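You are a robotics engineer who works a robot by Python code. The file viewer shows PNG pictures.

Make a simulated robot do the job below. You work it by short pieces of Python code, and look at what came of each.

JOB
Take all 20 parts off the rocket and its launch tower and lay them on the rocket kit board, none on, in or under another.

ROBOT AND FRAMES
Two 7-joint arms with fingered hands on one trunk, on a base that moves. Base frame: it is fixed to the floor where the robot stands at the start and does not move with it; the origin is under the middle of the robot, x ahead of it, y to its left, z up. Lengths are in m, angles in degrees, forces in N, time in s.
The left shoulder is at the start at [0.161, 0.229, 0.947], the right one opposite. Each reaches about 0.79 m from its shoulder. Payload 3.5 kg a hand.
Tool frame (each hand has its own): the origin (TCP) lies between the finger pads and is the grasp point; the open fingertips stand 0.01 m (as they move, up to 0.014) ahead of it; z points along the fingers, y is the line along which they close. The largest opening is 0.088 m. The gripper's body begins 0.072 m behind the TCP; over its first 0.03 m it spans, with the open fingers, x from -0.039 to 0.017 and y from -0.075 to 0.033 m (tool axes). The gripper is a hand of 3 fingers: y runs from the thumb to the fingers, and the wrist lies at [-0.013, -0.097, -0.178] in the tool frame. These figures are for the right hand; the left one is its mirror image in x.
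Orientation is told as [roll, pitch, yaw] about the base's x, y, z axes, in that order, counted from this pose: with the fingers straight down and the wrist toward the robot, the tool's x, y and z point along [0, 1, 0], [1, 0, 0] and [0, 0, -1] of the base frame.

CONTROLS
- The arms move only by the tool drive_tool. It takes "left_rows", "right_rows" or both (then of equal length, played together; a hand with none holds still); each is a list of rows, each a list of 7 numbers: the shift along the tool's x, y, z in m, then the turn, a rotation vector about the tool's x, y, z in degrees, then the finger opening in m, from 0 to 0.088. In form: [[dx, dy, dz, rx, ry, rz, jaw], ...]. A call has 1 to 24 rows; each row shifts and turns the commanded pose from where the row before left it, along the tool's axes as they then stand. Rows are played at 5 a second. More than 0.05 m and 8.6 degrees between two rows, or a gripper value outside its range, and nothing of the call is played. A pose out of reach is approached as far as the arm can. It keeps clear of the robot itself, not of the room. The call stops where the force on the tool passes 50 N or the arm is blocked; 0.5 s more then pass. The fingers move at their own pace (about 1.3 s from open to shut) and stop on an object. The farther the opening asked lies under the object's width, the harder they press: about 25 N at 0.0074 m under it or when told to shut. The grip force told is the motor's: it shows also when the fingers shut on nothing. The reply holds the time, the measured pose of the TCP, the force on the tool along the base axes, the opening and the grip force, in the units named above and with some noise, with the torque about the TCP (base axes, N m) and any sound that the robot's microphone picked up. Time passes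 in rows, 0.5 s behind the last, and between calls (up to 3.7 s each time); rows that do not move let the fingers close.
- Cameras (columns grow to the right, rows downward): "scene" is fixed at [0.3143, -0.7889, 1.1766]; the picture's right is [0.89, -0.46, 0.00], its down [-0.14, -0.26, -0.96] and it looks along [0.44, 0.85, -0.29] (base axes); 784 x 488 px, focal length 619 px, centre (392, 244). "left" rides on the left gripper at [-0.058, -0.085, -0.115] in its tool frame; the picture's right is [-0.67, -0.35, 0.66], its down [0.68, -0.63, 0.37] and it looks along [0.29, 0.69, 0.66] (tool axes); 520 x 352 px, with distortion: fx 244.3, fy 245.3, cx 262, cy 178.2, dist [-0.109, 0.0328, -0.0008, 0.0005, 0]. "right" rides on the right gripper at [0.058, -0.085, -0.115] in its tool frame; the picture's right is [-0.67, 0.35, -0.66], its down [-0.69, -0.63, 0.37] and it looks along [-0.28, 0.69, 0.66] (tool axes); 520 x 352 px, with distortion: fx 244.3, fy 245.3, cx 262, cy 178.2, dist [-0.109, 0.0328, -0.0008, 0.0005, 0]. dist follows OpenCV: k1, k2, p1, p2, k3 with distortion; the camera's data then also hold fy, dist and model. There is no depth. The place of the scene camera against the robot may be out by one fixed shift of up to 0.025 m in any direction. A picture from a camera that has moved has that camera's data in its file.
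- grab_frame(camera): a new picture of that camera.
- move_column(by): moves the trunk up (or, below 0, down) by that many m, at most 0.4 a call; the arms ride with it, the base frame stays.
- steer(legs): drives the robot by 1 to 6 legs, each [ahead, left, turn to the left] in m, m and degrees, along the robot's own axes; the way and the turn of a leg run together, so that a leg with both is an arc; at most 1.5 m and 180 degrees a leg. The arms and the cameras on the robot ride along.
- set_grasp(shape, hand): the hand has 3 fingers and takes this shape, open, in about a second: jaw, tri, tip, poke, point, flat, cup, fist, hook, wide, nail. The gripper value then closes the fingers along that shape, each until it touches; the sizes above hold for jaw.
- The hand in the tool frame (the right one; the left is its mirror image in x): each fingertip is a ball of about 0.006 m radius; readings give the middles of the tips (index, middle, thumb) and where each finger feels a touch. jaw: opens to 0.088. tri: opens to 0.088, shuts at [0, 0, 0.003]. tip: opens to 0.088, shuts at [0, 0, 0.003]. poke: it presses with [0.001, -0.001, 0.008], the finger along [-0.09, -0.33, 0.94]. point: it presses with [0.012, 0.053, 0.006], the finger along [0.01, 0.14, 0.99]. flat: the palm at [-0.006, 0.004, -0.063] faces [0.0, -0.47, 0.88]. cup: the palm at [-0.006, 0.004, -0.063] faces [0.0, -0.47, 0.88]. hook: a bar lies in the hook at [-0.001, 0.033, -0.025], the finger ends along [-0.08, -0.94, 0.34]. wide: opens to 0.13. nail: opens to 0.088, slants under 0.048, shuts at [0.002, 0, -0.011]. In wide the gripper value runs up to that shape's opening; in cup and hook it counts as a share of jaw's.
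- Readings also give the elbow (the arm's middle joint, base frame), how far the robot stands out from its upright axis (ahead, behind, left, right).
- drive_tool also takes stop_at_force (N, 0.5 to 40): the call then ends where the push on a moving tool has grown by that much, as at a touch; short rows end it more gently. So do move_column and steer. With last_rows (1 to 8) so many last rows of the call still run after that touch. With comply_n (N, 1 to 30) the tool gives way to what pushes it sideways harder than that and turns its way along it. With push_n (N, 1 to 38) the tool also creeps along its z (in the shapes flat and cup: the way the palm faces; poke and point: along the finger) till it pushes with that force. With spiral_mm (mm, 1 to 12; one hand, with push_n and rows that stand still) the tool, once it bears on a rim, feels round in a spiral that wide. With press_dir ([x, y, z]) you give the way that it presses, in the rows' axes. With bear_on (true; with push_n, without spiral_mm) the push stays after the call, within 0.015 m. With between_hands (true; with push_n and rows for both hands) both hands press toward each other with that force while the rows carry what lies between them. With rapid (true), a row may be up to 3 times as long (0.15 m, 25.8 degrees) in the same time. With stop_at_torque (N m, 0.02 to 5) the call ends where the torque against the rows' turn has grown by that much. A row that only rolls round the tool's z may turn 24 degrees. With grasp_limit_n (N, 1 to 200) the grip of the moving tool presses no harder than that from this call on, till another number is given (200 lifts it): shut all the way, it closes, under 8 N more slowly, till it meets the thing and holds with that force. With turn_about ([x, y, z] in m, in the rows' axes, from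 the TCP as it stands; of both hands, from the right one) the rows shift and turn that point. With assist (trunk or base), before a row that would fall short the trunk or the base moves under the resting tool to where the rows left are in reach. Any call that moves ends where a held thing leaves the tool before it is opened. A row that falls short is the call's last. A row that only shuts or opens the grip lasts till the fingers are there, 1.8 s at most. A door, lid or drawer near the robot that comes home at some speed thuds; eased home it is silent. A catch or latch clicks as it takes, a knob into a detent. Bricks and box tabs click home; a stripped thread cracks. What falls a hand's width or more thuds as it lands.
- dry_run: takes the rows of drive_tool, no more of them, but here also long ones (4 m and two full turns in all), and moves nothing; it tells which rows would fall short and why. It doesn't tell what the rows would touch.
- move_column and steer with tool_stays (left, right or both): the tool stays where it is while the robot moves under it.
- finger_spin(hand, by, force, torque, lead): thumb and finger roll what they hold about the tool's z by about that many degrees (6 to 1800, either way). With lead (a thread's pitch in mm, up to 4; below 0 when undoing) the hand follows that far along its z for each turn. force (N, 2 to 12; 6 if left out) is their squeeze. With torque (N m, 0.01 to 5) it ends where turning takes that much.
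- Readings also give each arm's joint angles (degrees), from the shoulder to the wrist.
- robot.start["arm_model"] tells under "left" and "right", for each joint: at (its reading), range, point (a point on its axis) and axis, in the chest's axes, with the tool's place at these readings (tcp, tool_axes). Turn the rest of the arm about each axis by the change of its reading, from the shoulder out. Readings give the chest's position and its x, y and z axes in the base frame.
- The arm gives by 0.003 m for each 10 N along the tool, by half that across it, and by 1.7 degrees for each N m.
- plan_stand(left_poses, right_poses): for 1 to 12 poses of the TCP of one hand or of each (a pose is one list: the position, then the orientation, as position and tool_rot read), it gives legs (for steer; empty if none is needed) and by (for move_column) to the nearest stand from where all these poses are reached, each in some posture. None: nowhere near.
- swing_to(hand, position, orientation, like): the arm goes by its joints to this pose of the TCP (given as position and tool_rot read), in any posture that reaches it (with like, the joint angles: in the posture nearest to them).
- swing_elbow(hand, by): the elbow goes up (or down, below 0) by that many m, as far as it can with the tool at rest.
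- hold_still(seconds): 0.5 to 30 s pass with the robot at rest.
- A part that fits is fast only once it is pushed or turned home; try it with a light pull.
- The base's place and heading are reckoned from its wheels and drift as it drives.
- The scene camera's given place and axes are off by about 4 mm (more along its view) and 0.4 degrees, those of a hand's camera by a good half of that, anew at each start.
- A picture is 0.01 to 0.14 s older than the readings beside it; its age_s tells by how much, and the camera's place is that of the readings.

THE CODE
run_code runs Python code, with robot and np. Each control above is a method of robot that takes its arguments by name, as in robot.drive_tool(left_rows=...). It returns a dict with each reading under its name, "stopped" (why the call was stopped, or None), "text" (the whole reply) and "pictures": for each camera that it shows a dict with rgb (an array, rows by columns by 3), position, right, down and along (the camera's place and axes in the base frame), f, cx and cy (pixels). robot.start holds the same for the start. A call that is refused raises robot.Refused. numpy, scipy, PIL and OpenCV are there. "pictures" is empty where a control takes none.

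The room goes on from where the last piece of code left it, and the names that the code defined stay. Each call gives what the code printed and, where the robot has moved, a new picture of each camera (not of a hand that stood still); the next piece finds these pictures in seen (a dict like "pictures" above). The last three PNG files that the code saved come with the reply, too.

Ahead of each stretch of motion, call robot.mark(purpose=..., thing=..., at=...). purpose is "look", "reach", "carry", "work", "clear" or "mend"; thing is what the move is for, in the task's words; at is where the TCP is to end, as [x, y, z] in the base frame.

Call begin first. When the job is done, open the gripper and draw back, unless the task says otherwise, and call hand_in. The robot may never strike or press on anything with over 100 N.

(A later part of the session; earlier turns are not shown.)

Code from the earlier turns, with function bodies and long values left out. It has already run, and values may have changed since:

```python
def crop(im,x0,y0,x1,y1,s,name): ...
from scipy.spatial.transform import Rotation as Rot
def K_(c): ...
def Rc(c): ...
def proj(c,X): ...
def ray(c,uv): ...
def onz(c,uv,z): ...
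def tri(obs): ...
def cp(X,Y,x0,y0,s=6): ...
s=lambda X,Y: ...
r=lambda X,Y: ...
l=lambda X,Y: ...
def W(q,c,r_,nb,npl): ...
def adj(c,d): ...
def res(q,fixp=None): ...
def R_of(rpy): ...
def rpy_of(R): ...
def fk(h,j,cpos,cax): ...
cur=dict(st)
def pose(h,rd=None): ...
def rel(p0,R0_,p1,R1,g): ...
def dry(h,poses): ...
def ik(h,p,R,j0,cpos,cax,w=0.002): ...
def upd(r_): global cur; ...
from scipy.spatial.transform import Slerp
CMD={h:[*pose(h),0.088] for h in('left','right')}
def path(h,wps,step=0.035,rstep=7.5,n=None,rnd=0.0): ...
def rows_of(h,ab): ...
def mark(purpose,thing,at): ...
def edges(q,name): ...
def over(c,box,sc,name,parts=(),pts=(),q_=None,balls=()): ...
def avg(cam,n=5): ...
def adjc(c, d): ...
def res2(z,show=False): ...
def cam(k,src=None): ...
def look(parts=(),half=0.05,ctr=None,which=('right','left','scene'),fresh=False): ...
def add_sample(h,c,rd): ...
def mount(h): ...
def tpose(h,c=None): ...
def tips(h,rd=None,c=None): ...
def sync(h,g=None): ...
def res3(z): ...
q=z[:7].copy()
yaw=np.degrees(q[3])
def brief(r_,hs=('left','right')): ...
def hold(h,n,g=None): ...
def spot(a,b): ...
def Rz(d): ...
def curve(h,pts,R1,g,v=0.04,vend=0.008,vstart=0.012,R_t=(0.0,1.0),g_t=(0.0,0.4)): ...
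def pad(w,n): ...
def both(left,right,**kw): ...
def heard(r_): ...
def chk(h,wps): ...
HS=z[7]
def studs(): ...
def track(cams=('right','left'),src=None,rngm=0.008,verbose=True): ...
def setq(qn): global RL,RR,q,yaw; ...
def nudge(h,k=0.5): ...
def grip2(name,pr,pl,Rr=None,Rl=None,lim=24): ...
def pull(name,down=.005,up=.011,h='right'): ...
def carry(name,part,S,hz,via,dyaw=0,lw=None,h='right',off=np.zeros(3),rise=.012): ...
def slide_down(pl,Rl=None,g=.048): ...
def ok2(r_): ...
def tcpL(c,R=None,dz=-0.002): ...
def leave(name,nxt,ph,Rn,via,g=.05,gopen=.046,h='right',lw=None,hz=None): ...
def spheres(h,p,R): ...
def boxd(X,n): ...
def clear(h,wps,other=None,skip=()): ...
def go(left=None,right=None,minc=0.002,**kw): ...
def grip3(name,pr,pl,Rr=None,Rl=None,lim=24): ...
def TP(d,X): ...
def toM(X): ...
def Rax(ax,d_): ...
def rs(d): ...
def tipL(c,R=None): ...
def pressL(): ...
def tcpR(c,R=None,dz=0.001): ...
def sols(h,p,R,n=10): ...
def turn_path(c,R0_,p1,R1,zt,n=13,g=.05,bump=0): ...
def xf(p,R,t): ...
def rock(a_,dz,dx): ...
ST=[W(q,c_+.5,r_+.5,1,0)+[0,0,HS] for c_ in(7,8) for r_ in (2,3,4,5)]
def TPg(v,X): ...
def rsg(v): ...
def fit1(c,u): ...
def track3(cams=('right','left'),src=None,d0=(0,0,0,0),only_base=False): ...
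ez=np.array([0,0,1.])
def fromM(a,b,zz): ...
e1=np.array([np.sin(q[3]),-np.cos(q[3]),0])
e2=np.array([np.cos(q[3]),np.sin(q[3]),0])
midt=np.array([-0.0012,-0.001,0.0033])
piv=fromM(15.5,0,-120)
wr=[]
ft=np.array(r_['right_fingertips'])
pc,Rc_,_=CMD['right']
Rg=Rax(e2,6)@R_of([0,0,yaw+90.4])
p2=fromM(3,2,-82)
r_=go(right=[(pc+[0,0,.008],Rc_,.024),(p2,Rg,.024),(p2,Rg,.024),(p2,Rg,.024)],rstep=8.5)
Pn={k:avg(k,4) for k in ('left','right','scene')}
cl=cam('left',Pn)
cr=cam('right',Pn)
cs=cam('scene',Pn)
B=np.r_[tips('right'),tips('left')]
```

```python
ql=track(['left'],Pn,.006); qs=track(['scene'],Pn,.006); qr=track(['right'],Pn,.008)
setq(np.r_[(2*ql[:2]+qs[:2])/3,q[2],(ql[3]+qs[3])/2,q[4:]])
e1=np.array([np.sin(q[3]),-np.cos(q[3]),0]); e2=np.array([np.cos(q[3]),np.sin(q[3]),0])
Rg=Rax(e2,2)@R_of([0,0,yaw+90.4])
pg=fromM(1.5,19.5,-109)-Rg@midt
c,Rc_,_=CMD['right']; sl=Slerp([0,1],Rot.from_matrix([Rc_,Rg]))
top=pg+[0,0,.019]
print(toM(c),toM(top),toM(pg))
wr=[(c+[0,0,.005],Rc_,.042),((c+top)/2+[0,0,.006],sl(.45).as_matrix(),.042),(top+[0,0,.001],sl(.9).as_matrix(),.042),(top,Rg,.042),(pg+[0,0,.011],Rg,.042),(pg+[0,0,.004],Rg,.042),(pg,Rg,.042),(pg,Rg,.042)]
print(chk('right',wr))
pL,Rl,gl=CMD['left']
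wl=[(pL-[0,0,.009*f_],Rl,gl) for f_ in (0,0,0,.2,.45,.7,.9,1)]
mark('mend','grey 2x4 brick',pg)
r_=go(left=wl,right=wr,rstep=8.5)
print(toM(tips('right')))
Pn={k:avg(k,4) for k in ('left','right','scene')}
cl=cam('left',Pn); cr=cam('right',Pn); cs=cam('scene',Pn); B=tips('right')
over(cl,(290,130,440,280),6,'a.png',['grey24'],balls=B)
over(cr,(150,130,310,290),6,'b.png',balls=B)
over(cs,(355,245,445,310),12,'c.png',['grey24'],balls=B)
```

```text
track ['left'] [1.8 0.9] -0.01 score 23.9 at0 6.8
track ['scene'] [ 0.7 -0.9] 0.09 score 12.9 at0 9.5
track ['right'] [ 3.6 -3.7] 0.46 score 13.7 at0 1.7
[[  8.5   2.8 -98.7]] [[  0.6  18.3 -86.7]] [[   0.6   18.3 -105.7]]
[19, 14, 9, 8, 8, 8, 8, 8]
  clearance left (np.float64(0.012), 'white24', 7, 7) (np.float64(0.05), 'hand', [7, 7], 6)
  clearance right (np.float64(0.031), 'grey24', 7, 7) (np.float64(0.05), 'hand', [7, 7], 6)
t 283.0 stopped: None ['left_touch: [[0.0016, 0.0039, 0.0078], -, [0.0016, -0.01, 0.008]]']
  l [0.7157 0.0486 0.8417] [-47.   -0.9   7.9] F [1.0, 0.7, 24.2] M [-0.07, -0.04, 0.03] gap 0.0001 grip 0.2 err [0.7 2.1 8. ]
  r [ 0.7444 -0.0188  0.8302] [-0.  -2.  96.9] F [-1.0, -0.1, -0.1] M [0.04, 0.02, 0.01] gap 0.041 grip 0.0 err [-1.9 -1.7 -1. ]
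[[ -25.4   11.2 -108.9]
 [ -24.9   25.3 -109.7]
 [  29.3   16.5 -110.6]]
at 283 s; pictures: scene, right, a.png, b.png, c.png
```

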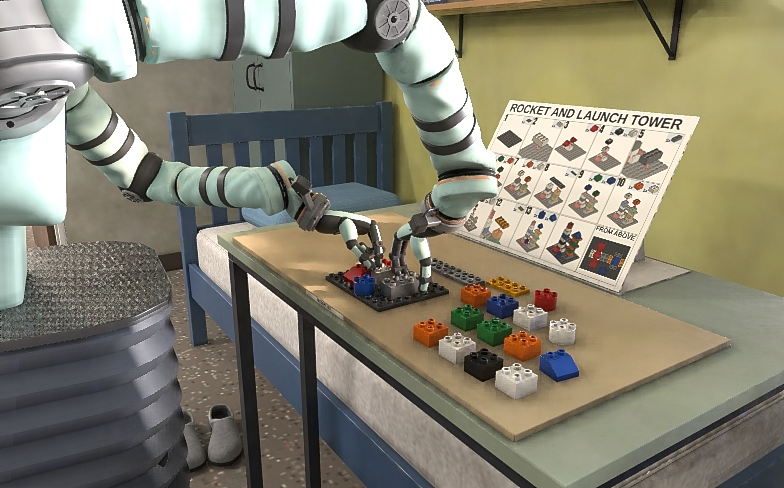

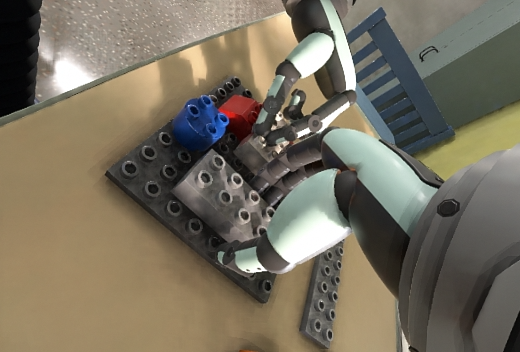

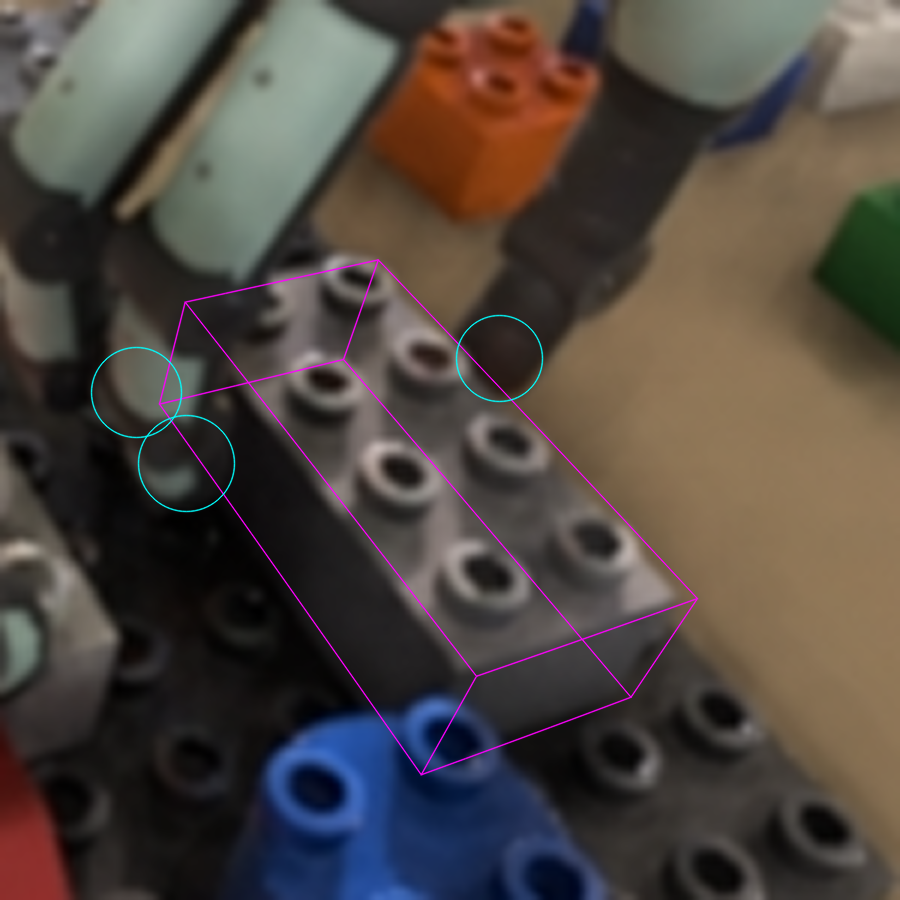

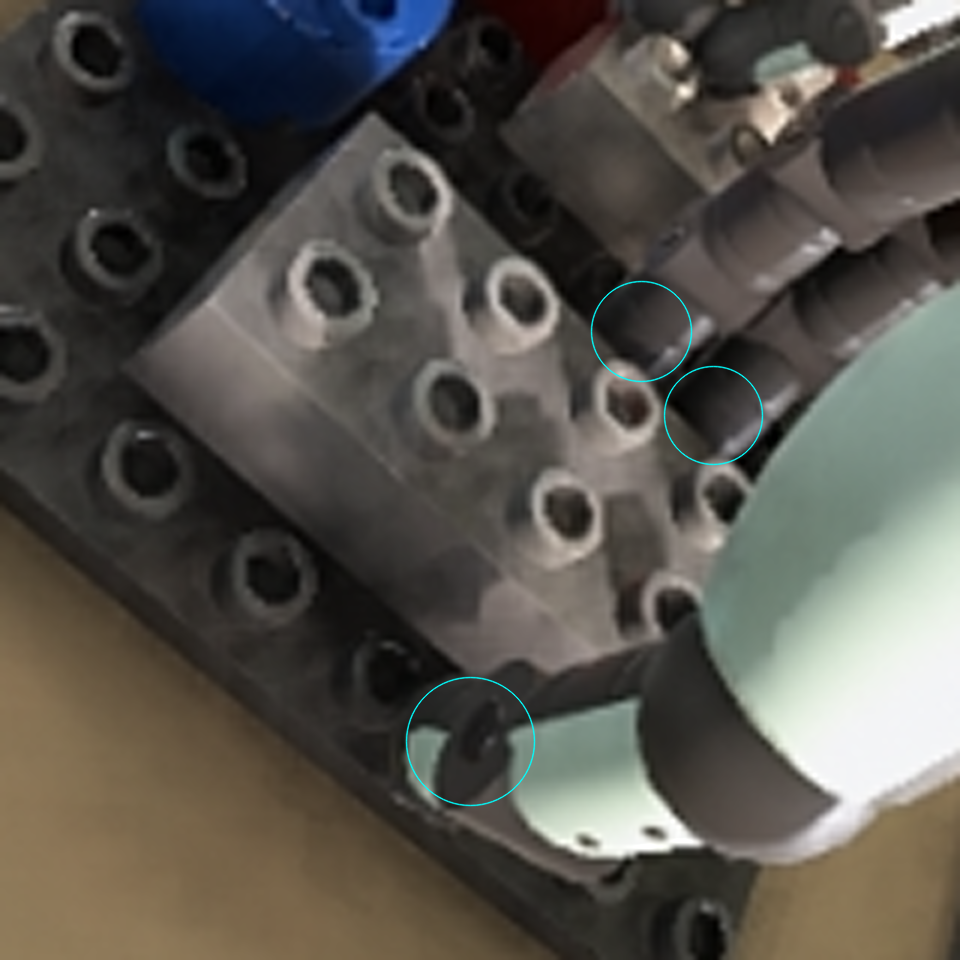

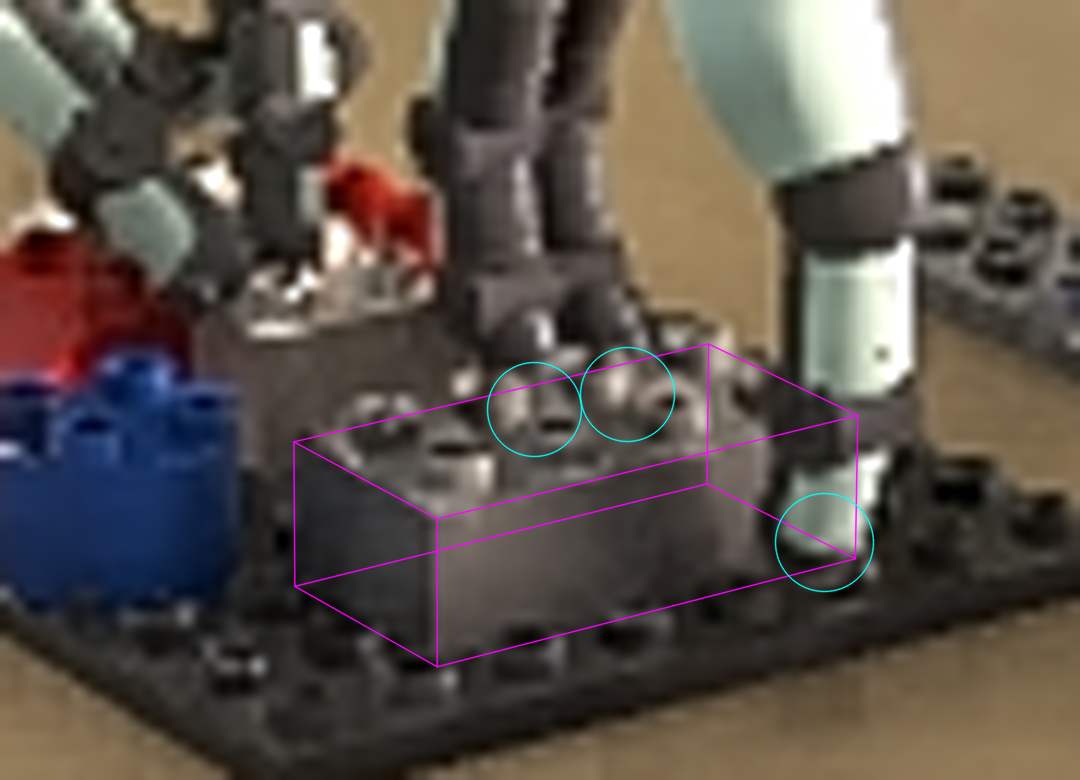

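```python
c,Rc_,_=CMD['right']
p2=c+e2*.002-e1*.001
r_=go(right=[(p2,Rc_,.034),(p2,Rc_,.026),(p2,Rc_,.026),(p2,Rc_,.026)],grasp_limit_n=24)
print(toM(tips('right')), cur['right_fingertips'])
look([],.04)
```

```text
t 284.9 stopped: None ['left_mean force: [0.7, -0.49, 22.85]', 'left_touch: [[0.0017, 0.0031, 0.0093], -, [0.0018, -0.0089, 0.0068]]', 'right_mean force: [-0.34, 0.5, 0.45]', 'right_touch: [[0.0043, 0.0156, 0.0041], [-0.009, 0.0163, 0.0033], [0.0003, -0.0154, 0.002]]']
  l [0.7156 0.0487 0.8417] [-47.  -1.   8.] F [2.6, -0.5, 21.8] M [-0.09, -0.07, 0.03] gap 0.0001 grip 0.1 err [0.6 2.2 8. ]
  r [ 0.7465 -0.0168  0.8312] [-0.2 -1.9 96.9] F [-1.9, 1.4, -0.9] M [0.01, 0.01, 0.0] gap 0.0262 grip 2.4 err [-1.6 -1.  -0. ]
[[ -20.1   12.8 -108.5]
 [ -20.2   27.6 -107.1]
 [  19.    17.8 -109.1]] [[0.0056, 0.0204, 0.0035], [-0.0092, 0.0205, 0.0021], [0.0009, -0.0187, 0.0028]]
at 285 s; pictures: scene, right, a.png
```

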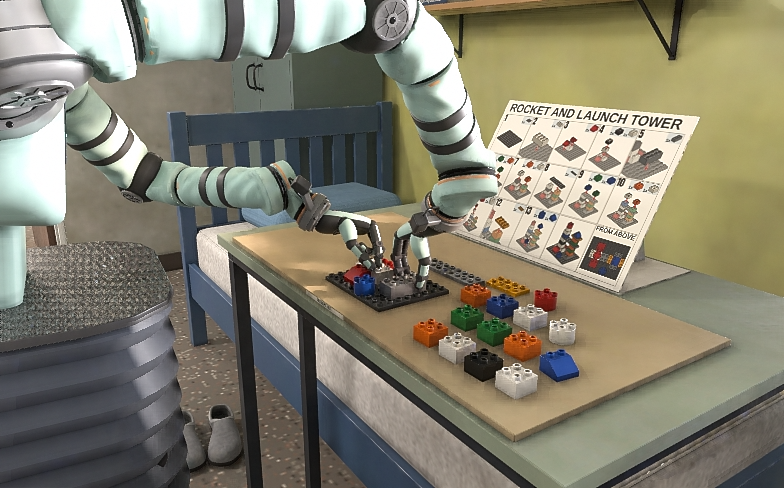

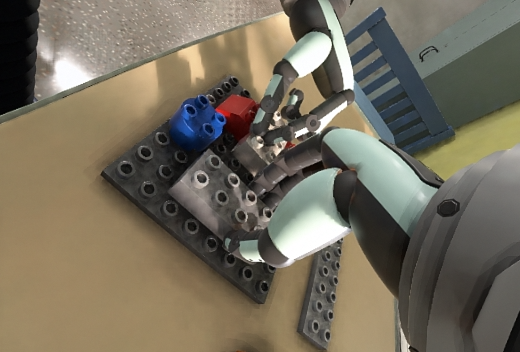

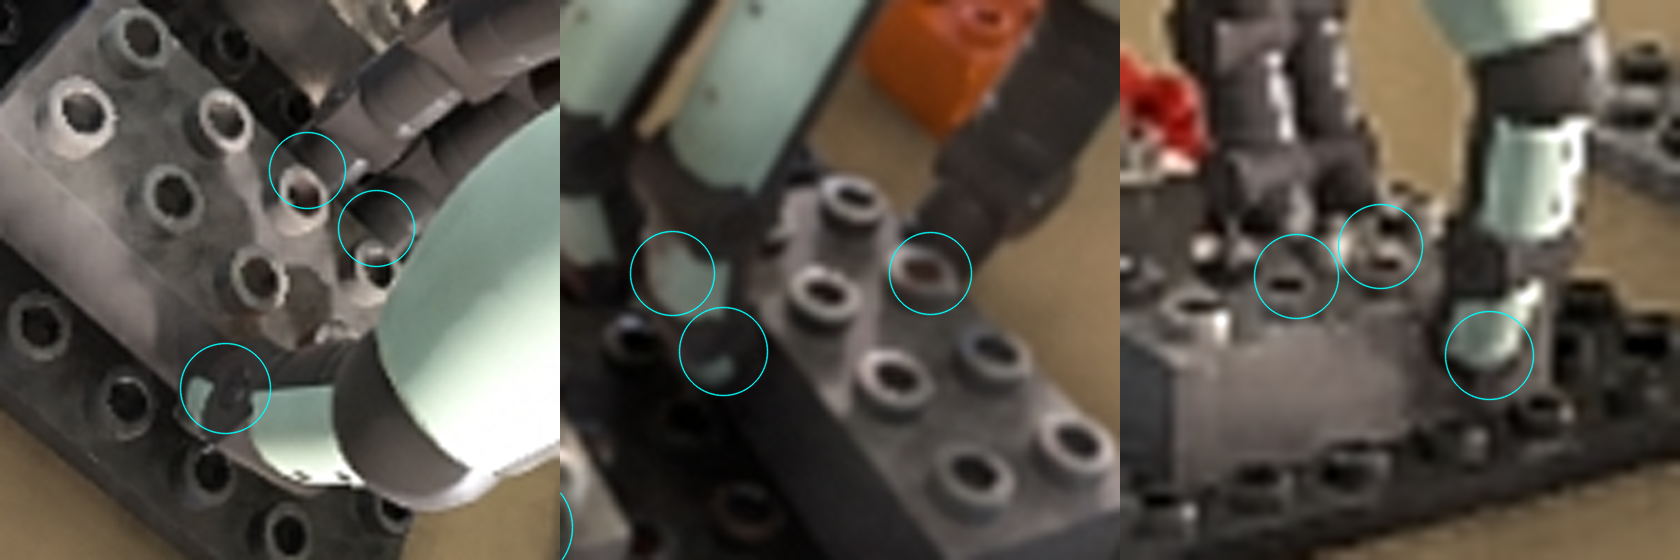

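```python
c,Rc_,_=CMD['right']; pL,Rl,gl=CMD['left']
p2=c-e2*.0185-e1*.0003-[0,0,.0008]
wr=[(c,Rc_,.036),(c-e2*.008+[0,0,.0007],Rc_,.036),(p2+[0,0,.001]-e2*0,Rc_,.036),(p2,Rc_,.036)]+[(p2,Rc_,0)]*3
wl=[(pL-[0,0,.003*f_],Rl,gl) for f_ in (0,0,0,.3,.6,1,1)]
mark('reach','grey 2x4 brick',p2)
r_=go(left=wl,right=wr,grasp_limit_n=24)
print(toM(tips('right')), cur['right_fingertips'])
look([],.04)
```

```text
clearance left (np.float64(0.009), 'white24', 7, 6) (np.float64(0.049), 'hand', [7, 7], 0)
  clearance right (np.float64(0.03), 'grey24', 7, 3) (np.float64(0.049), 'hand', [7, 7], 0)
t 287.6 stopped: None ['left_touch: [[0.002, 0.0041, 0.0082], -, [0.0016, -0.0104, 0.0072]]', 'right_touch: [[0.0052, 0.0176, 0.0031], [-0.0088, 0.0167, 0.0037], -]']
  l [0.7149 0.0478 0.8416] [-47.2  -1.1   8. ] F [0.5, 1.7, 30.8] M [-0.18, -0.12, -0.02] gap 0.0001 grip 1.0 err [-0.1  1.3 10.9]
  r [ 0.7268 -0.019   0.8294] [-0.1 -1.9 96.9] F [-0.3, -3.7, 4.5] M [-0.1, -0.06, -0.02] gap 0.0235 grip 13.4 err [-3.  -1.3 -1. ]
[[ -21.4   -6.  -109.8]
 [ -22.4    7.4 -110. ]
 [  18.4   -1.4 -110.8]] [[0.0045, 0.0216, 0.0031], [-0.0089, 0.0225, 0.0033], [0.0002, -0.0182, 0.0028]]
at 288 s; pictures: scene, right, a.png
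```

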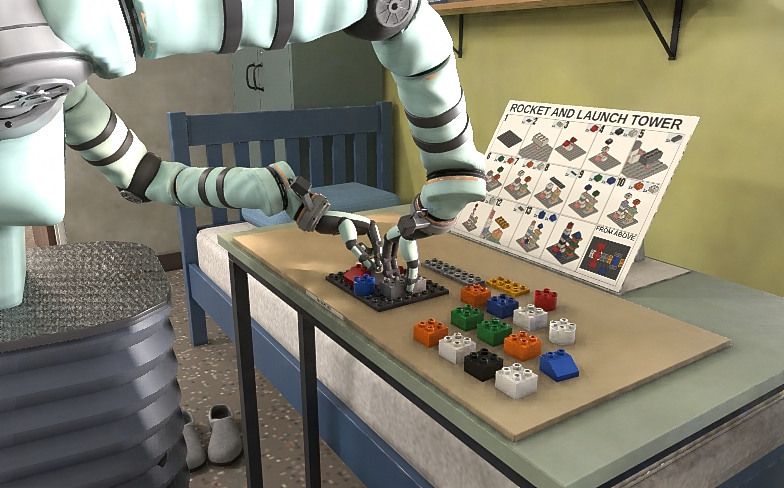

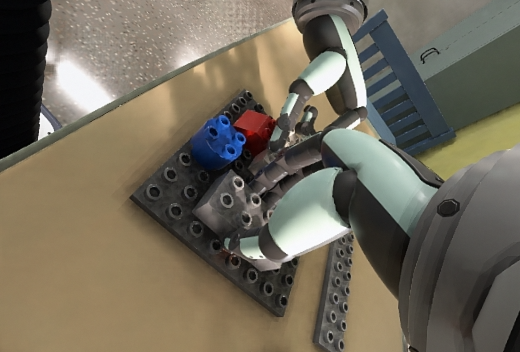

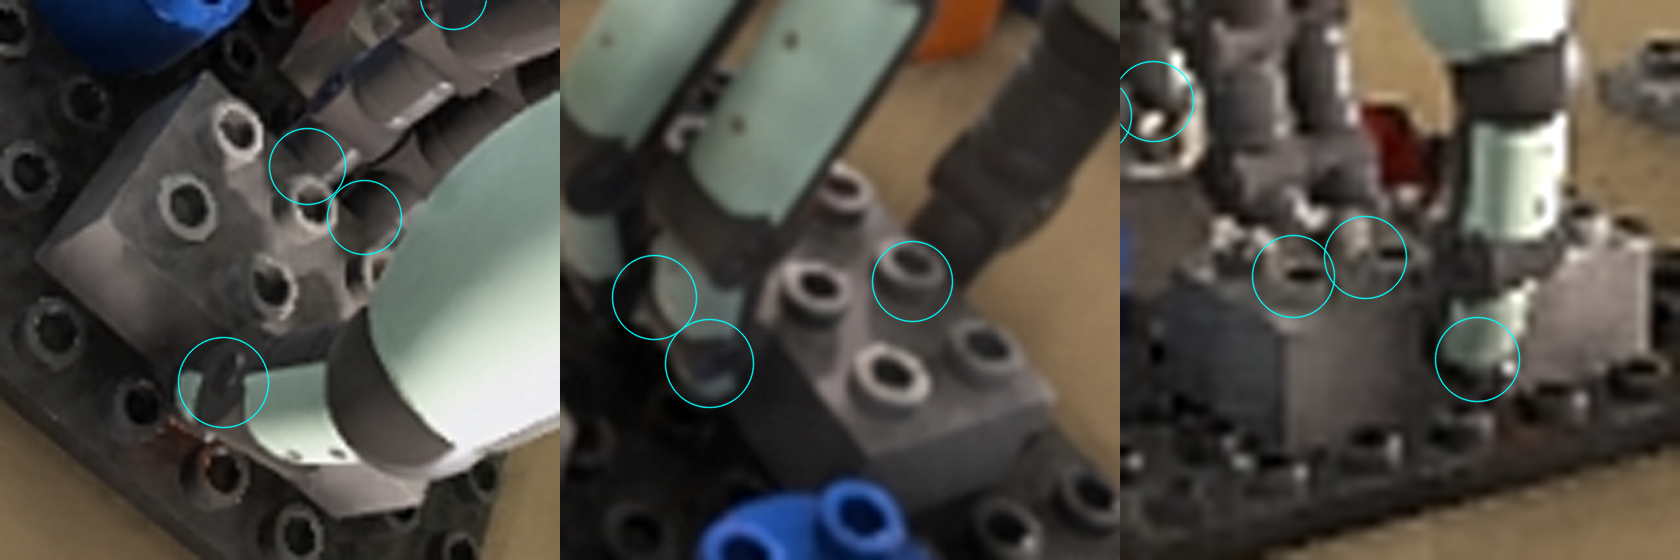

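```python
def samp(h,n=1):
    for i in range(n):
        r_=upd(robot.hold_still(seconds=.5)); ft=np.array(r_[h+'_fingertips'])
        print(r_['time'],r_[h+'_force'],r_.get(h+'_mean force'),r_[h+'_finger_gap'],r_[h+'_grasp_force'],(ft*1000).round(1).tolist(),r_.get(h+'_touch'),r_[h+'_position'])
samp('right',2)
```

```text
288.1 [-0.6, -3.3, -0.2] [-0.33, -2.6, 3.47] 0.0239 23.8 [[5.5, 20.4, 2.6], [-9.9, 18.1, 2.3], [0.0, -14.9, 1.9]] [[0.0051, 0.0168, 0.0028], [-0.0102, 0.0181, 0.0069], [0.0003, -0.0153, 0.0014]] [0.7257, -0.0222, 0.832]
288.6 [0.2, -3.2, 8.3] [-0.38, -3.22, 4.21] 0.0215 23.8 [[5.8, 18.8, 2.9], [-9.5, 18.0, 2.4], [0.0, -14.9, 1.9]] [[0.0066, 0.0161, 0.0035], None, None] [0.7263, -0.0218, 0.8321]
at 289 s; pictures: scene
```

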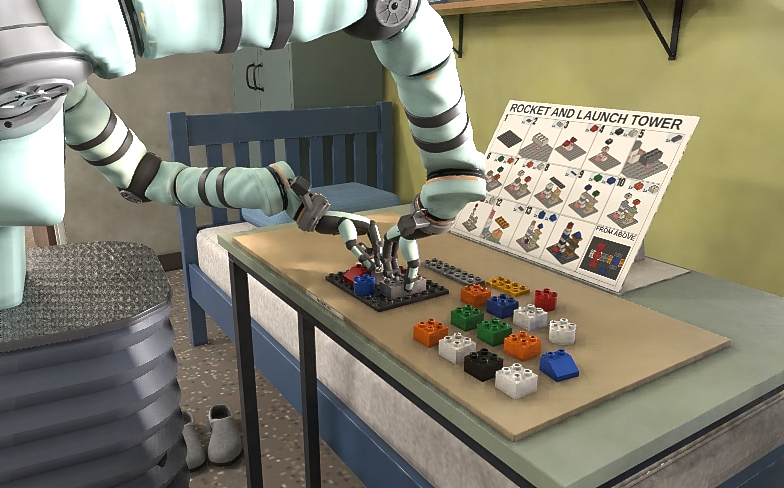

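```python
c,Rc_,_=CMD['right']; pL,Rl,gl=CMD['left']
p2=c+[0,0,.04]
mark('work','grey 2x4 brick, pull it off',p2)
r_=go(left=[(pL-[0,0,.002],Rl,gl,.0499)],right=[(p2,Rc_,0,.0499)])
print(toM(tips('right')), cur['right_fingertips'])
look([],.05)
```

```text
t 289.7 stopped: stopped in row 1 (right hand): the held thing left the tool; the commanded pose is now the measured one ['left_touch: [[0.0037, 0.0038, 0.0079], -, [0.0031, -0.0082, 0.0067]]', 'stopped in row 1 (right hand): the held thing left the tool; the commanded pose is now the measured one']
  l [0.7184 0.0481 0.8426] [-47.6  -1.2   8. ] F [-0.9, -0.3, 5.2] M [-0.04, -0.03, -0.03] gap 0.0001 grip 0.6 err [0. 0. 0.]
  r [ 0.7288 -0.0183  0.8688] [ 0. -2. 97.] F [-0.8, -1.0, 0.1] M [0.01, -0.03, 0.0] gap 0.0044 grip 0.0 err [0. 0. 0.]
[[-10.6  -4.1 -70.6]
 [ -8.9   9.6 -70.1]
 [  5.6   0.8 -69.8]] [[0.0047, 0.0104, 0.003], [-0.0089, 0.0086, 0.0024], [0.0, -0.0058, 0.0016]]
at 290 s; pictures: scene, right, a.png
```

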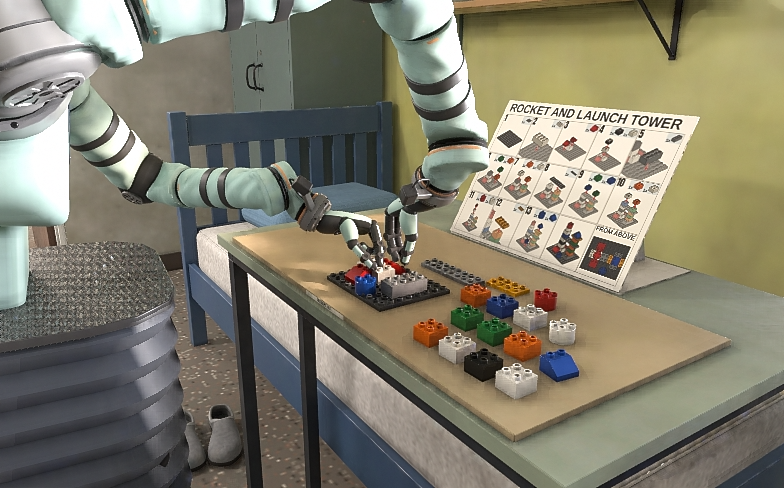

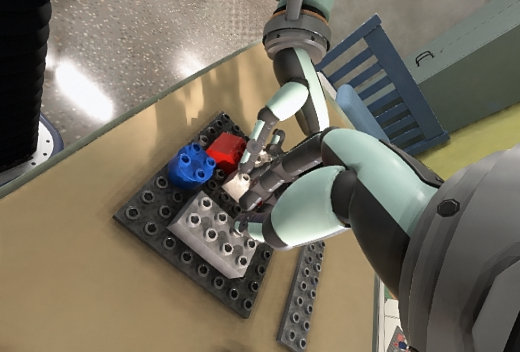

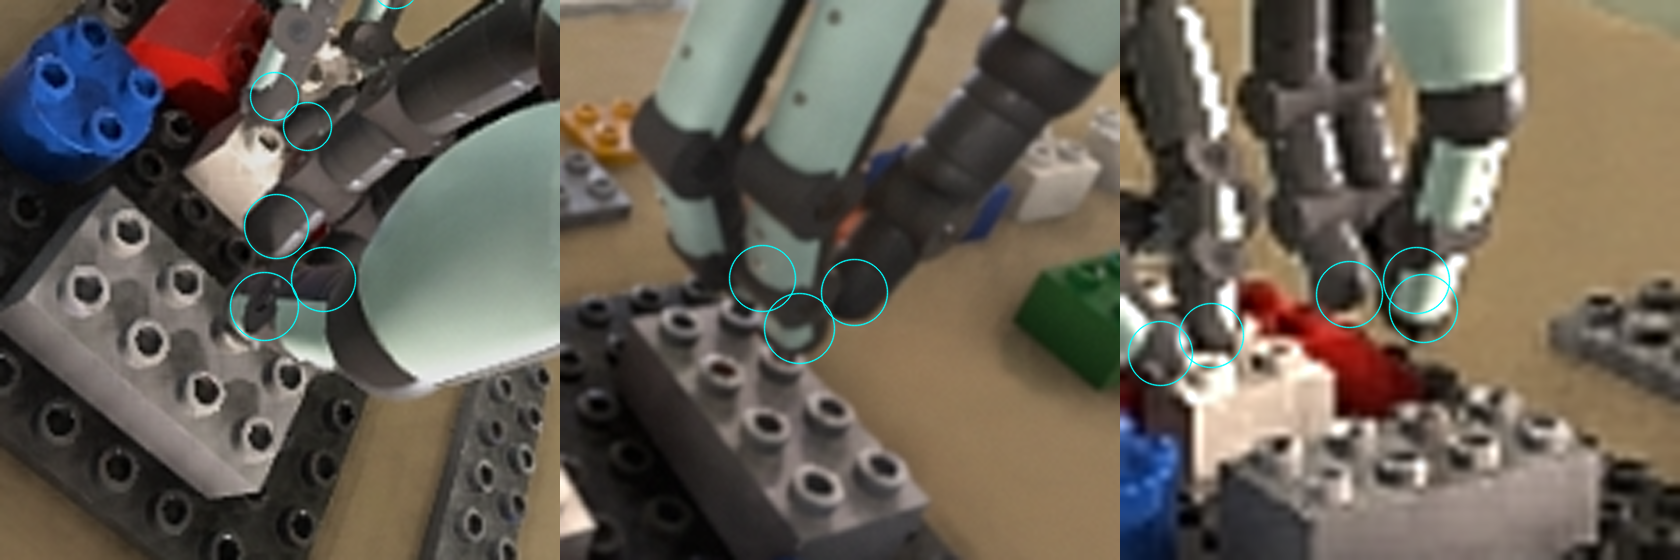

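```python
Pn={k:avg(k,5) for k in ('left','right','scene')}
cl=cam('left',Pn); cr=cam('right',Pn); cs=cam('scene',Pn)
ql=track(['left'],Pn,.006); qs=track(['scene'],Pn,.006); qr=track(['right'],Pn,.008)
S_=lambda qq:[W(qq,c_+.5,r_+.5,1,0)+[0,0,HS] for c_ in(7,8) for r_ in (2,3,4,5)]
over(cl,(300,150,450,290),7,'a.png',['grey24','blueround'],pts=S_(ql),q_=ql)
over(cr,(140,160,290,300),7,'b.png',['grey24','blueround'],pts=S_(qr),q_=qr)
over(cs,(345,255,455,320),11,'c.png',['grey24','blueround','base'],pts=S_(qs),q_=qs)
```

```text
track ['left'] [3.6 1.7] -0.03 score 23.0 at0 0.6
track ['scene'] [2.4 0.2] -0.43 score 10.4 at0 3.9
track ['right'] [ 3.5 -1.8] -0.39 score 21.3 at0 0.7
at 290 s; pictures: a.png, b.png, c.png
```

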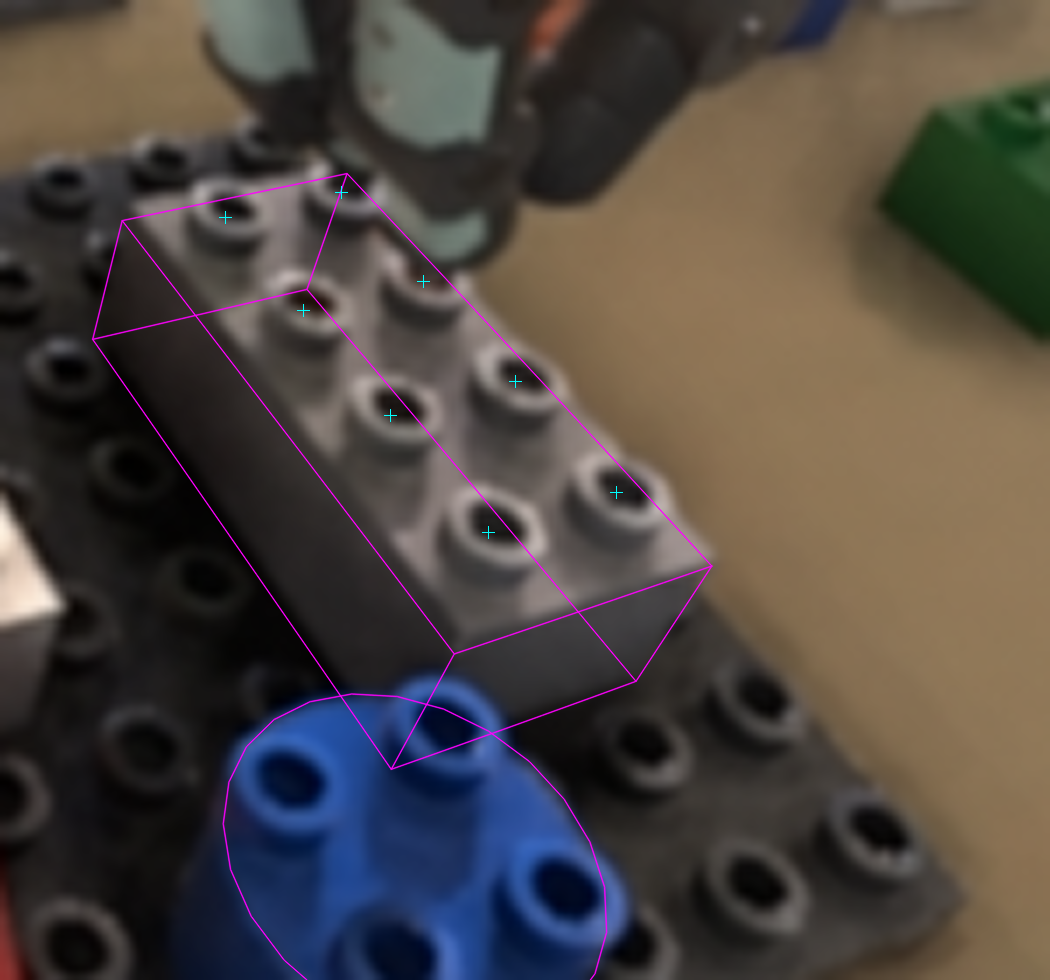

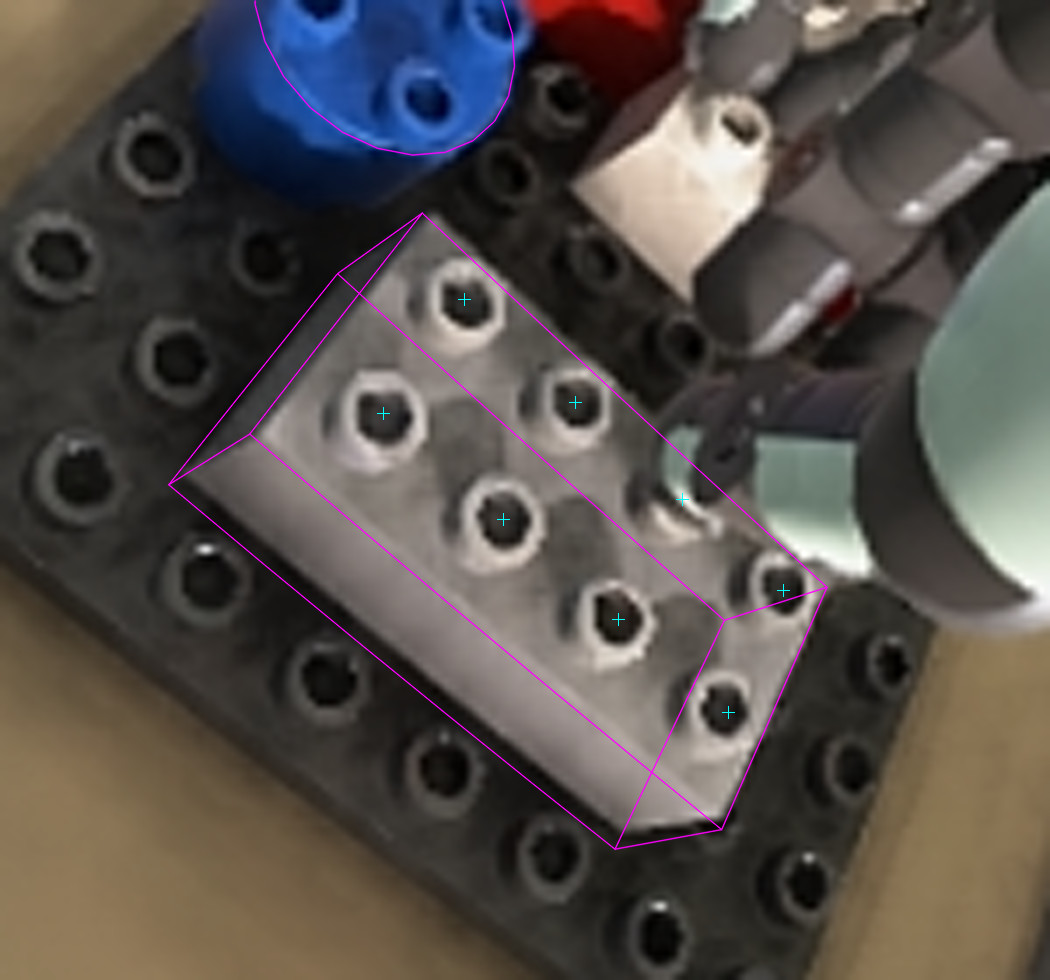

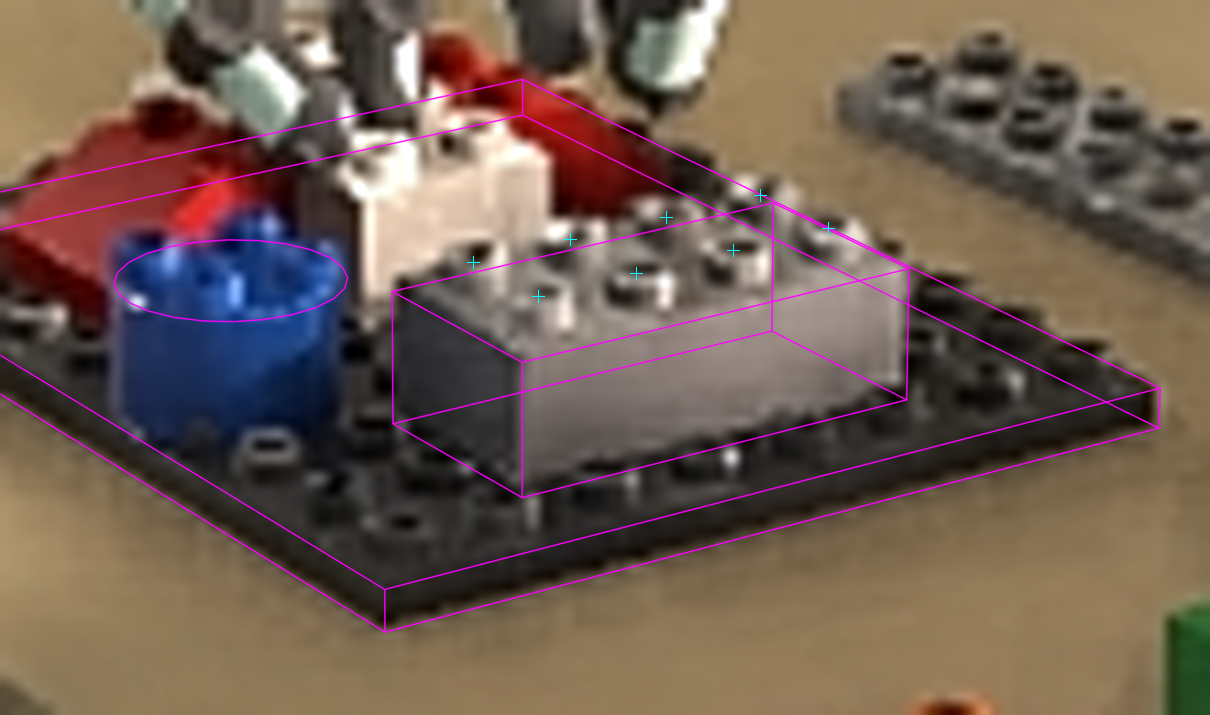

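```python
import linecache,re
ks=sorted([k for k in linecache.cache if re.fullmatch(r'code\d+',k)],key=lambda s:int(s[4:]))
setq(np.r_[ql[:2]+[-.0004,0],q[2],(ql[3]+qs[3]+qr[3])/3,q[4:]])
e1=np.array([np.sin(q[3]),-np.cos(q[3]),0]); e2=np.array([np.cos(q[3]),np.sin(q[3]),0])
Rg=Rax(e2,2)@R_of([0,0,yaw+90.4])
pg=fromM(0,19.5,-108.6)-Rg@midt
c,Rc_,_=CMD['right']
top=pg+[0,0,.022]
print(toM(c),toM(top),toM(pg))
wr=[(c+(top-c)*t,Rg,.042) for t in(.15,.45,.75,1)]+[(pg+[0,0,z_],Rg,.042) for z_ in(.012,.005,.001,0)]
print(chk('right',wr))
pL,Rl,gl=CMD['left']
wl=[(pL-[0,0,.0095*f_],Rl,gl) for f_ in (0,0,0,.2,.45,.7,.9,1)]
mark('mend','grey 2x4 brick',pg)
r_=go(left=wl,right=wr,rstep=8.5)
print(toM(tips('right')),toM(tips('left'))); ql=track(['left'],None,.004)
look(['grey24'],.04)
```

```text
[[  1.2  -2.4 -68. ]] [[ -0.9  18.3 -83.3]] [[  -0.9   18.3 -105.3]]
[8, 8, 8, 8, 8, 8, 8, 8]
  clearance left (np.float64(0.01), 'white24', 7, 7) (np.float64(0.05), 'hand', [7, 7], 7)
  clearance right (np.float64(0.032), 'grey24', 7, 7) (np.float64(0.05), 'hand', [7, 7], 7)
t 291.6 stopped: None ['left_touch: [[0.0022, 0.0034, 0.0092], -, [0.003, -0.0087, 0.0075]]']
  l [0.7168 0.0474 0.8407] [-48.1  -1.7   8. ] F [3.0, 0.4, 24.3] M [-0.12, -0.1, 0.01] gap 0.0001 grip 0.2 err [-1.6 -0.7  7.6]
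  r [ 0.749  -0.0142  0.8336] [-0.1 -2.  96.5] F [-1.2, 0.9, 0.1] M [0.01, -0.01, 0.01] gap 0.0408 grip 0.1 err [-0.1 -0.2  2.1]
[[ -27.2   13.2 -105.3]
 [ -28.4   26.4 -105.1]
 [  26.5   18.5 -106. ]] [[ -62.    -4.2  -96.7]
 [-100.6  -11.8  -74.2]
 [ -61.5  -15.5  -96.8]]
track ['left'] [-1.1 -0.3] 0.06 score 21.5 at0 13.0
at 292 s; pictures: scene, right, a.png
```

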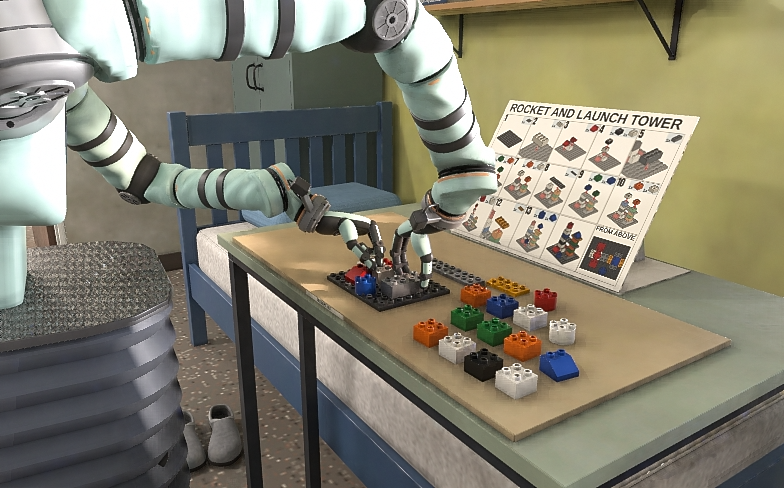

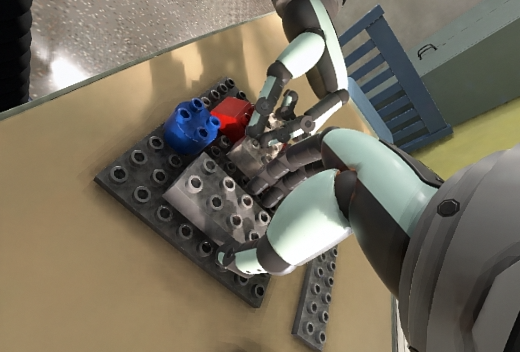

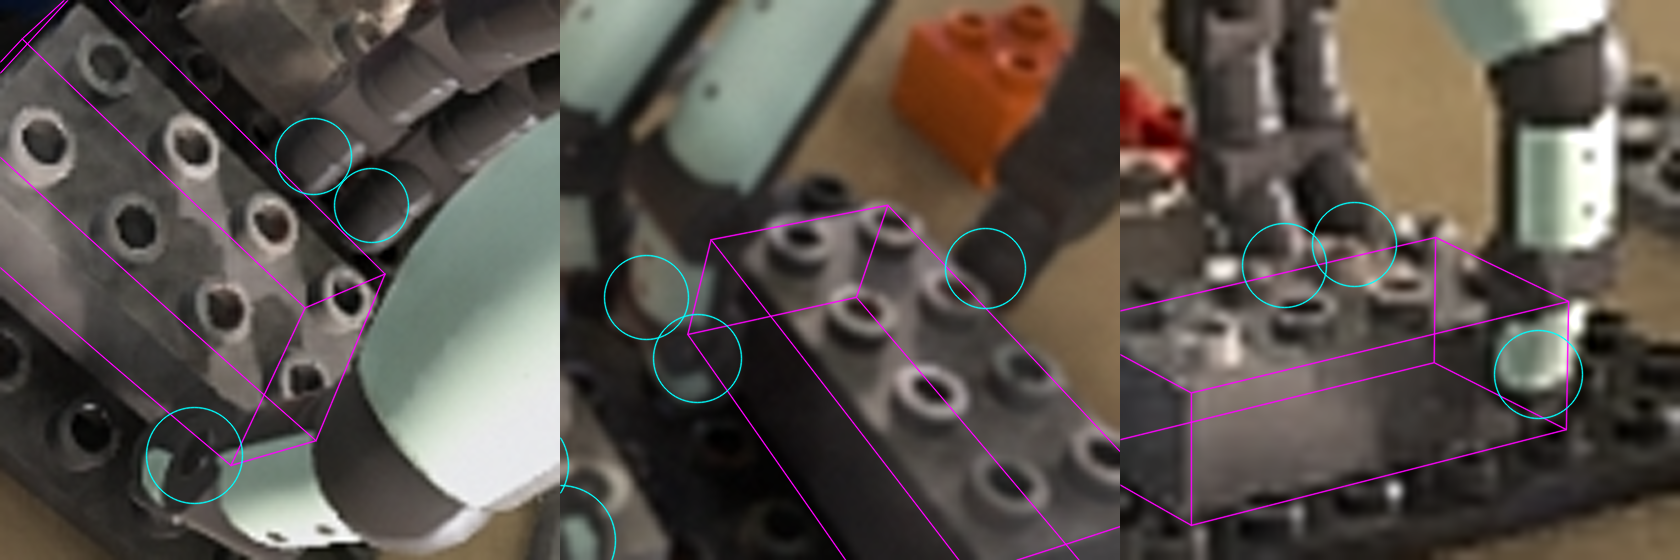

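```python
c,Rc_,_=CMD['right']; pL,Rl,gl=CMD['left']
p2=c-[0,0,.0045]-e2*.0015+e1*.0003
r_=go(right=[(c+(p2-c)*.7,Rc_,.042),(p2,Rc_,.042)]+[(p2,Rc_,0)]*4,left=pad([(pL-[0,0,z_],Rl,gl) for z_ in(0,.0005,.001,.0015)],6),grasp_limit_n=24,quiet=True)
tM=toM(tips('right')); print(tM,r_['right_finger_gap'],r_['right_grasp_force'],r_['right_force'],r_['left_force'],r_.get('right_touch'))
if not r_['stopped'] and tM[:,2].max()<-106 and r_['right_finger_gap']>.018:
    pL,Rl,gl=CMD['left']
    Q=Rax(e1,8.4); assert (Q@ez)@e2<0
    p3=p2+[0,0,.027]-e2*.006; p4=p3+[0,0,.016]-e2*.002
    mark('work','grey 2x4 brick, peel it off',p4)
    r_=go(right=[(p3,Q@Rc_,0,.0499),(p4,Q@Rc_,0,.0499)],left=[(pL-[0,0,.001],Rl,gl),(pL,Rl,gl)],rstep=8.5)
    print(toM(tips('right')))
look([],.06)
```

```text
[[ -13.9   10.6 -106.7]
 [ -15.2   24.2 -106.9]
 [  17.3   16.2 -107.2]] 0.0189 24.3 [0.3, 1.5, 3.1] [2.4, -0.7, 26.9] [[0.006, 0.0129, 0.0037], [-0.0088, 0.013, 0.0068], [0.0001, -0.0183, 0.0021]]
t 295.1 stopped: stopped in row 2 (right hand): the held thing left the tool; the commanded pose is now the measured one ['left_touch: [[0.002, 0.0038, 0.008], -, [0.0027, -0.0072, 0.0071]]', 'stopped in row 2 (right hand): the held thing left the tool; the commanded pose is now the measured one']
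  l [0.7198 0.0474 0.8419] [-48.5  -1.9   7.9] F [-0.5, -1.6, 6.0] M [-0.04, -0.03, 0.01] gap 0.0001 grip 0.8 err [0. 0. 0.]
  r [ 0.7442 -0.0159  0.864 ] [-8.6 -1.8 96.6] F [0.0, -0.4, -0.6] M [0.01, 0.0, 0.02] gap 0.0001 grip 1.8 err [0. 0. 0.]
[[ -3.8   8.3 -77.5]
 [ -4.1  22.3 -75.2]
 [  6.1  13.6 -75.3]]
at 295 s; pictures: scene, right, a.png
```

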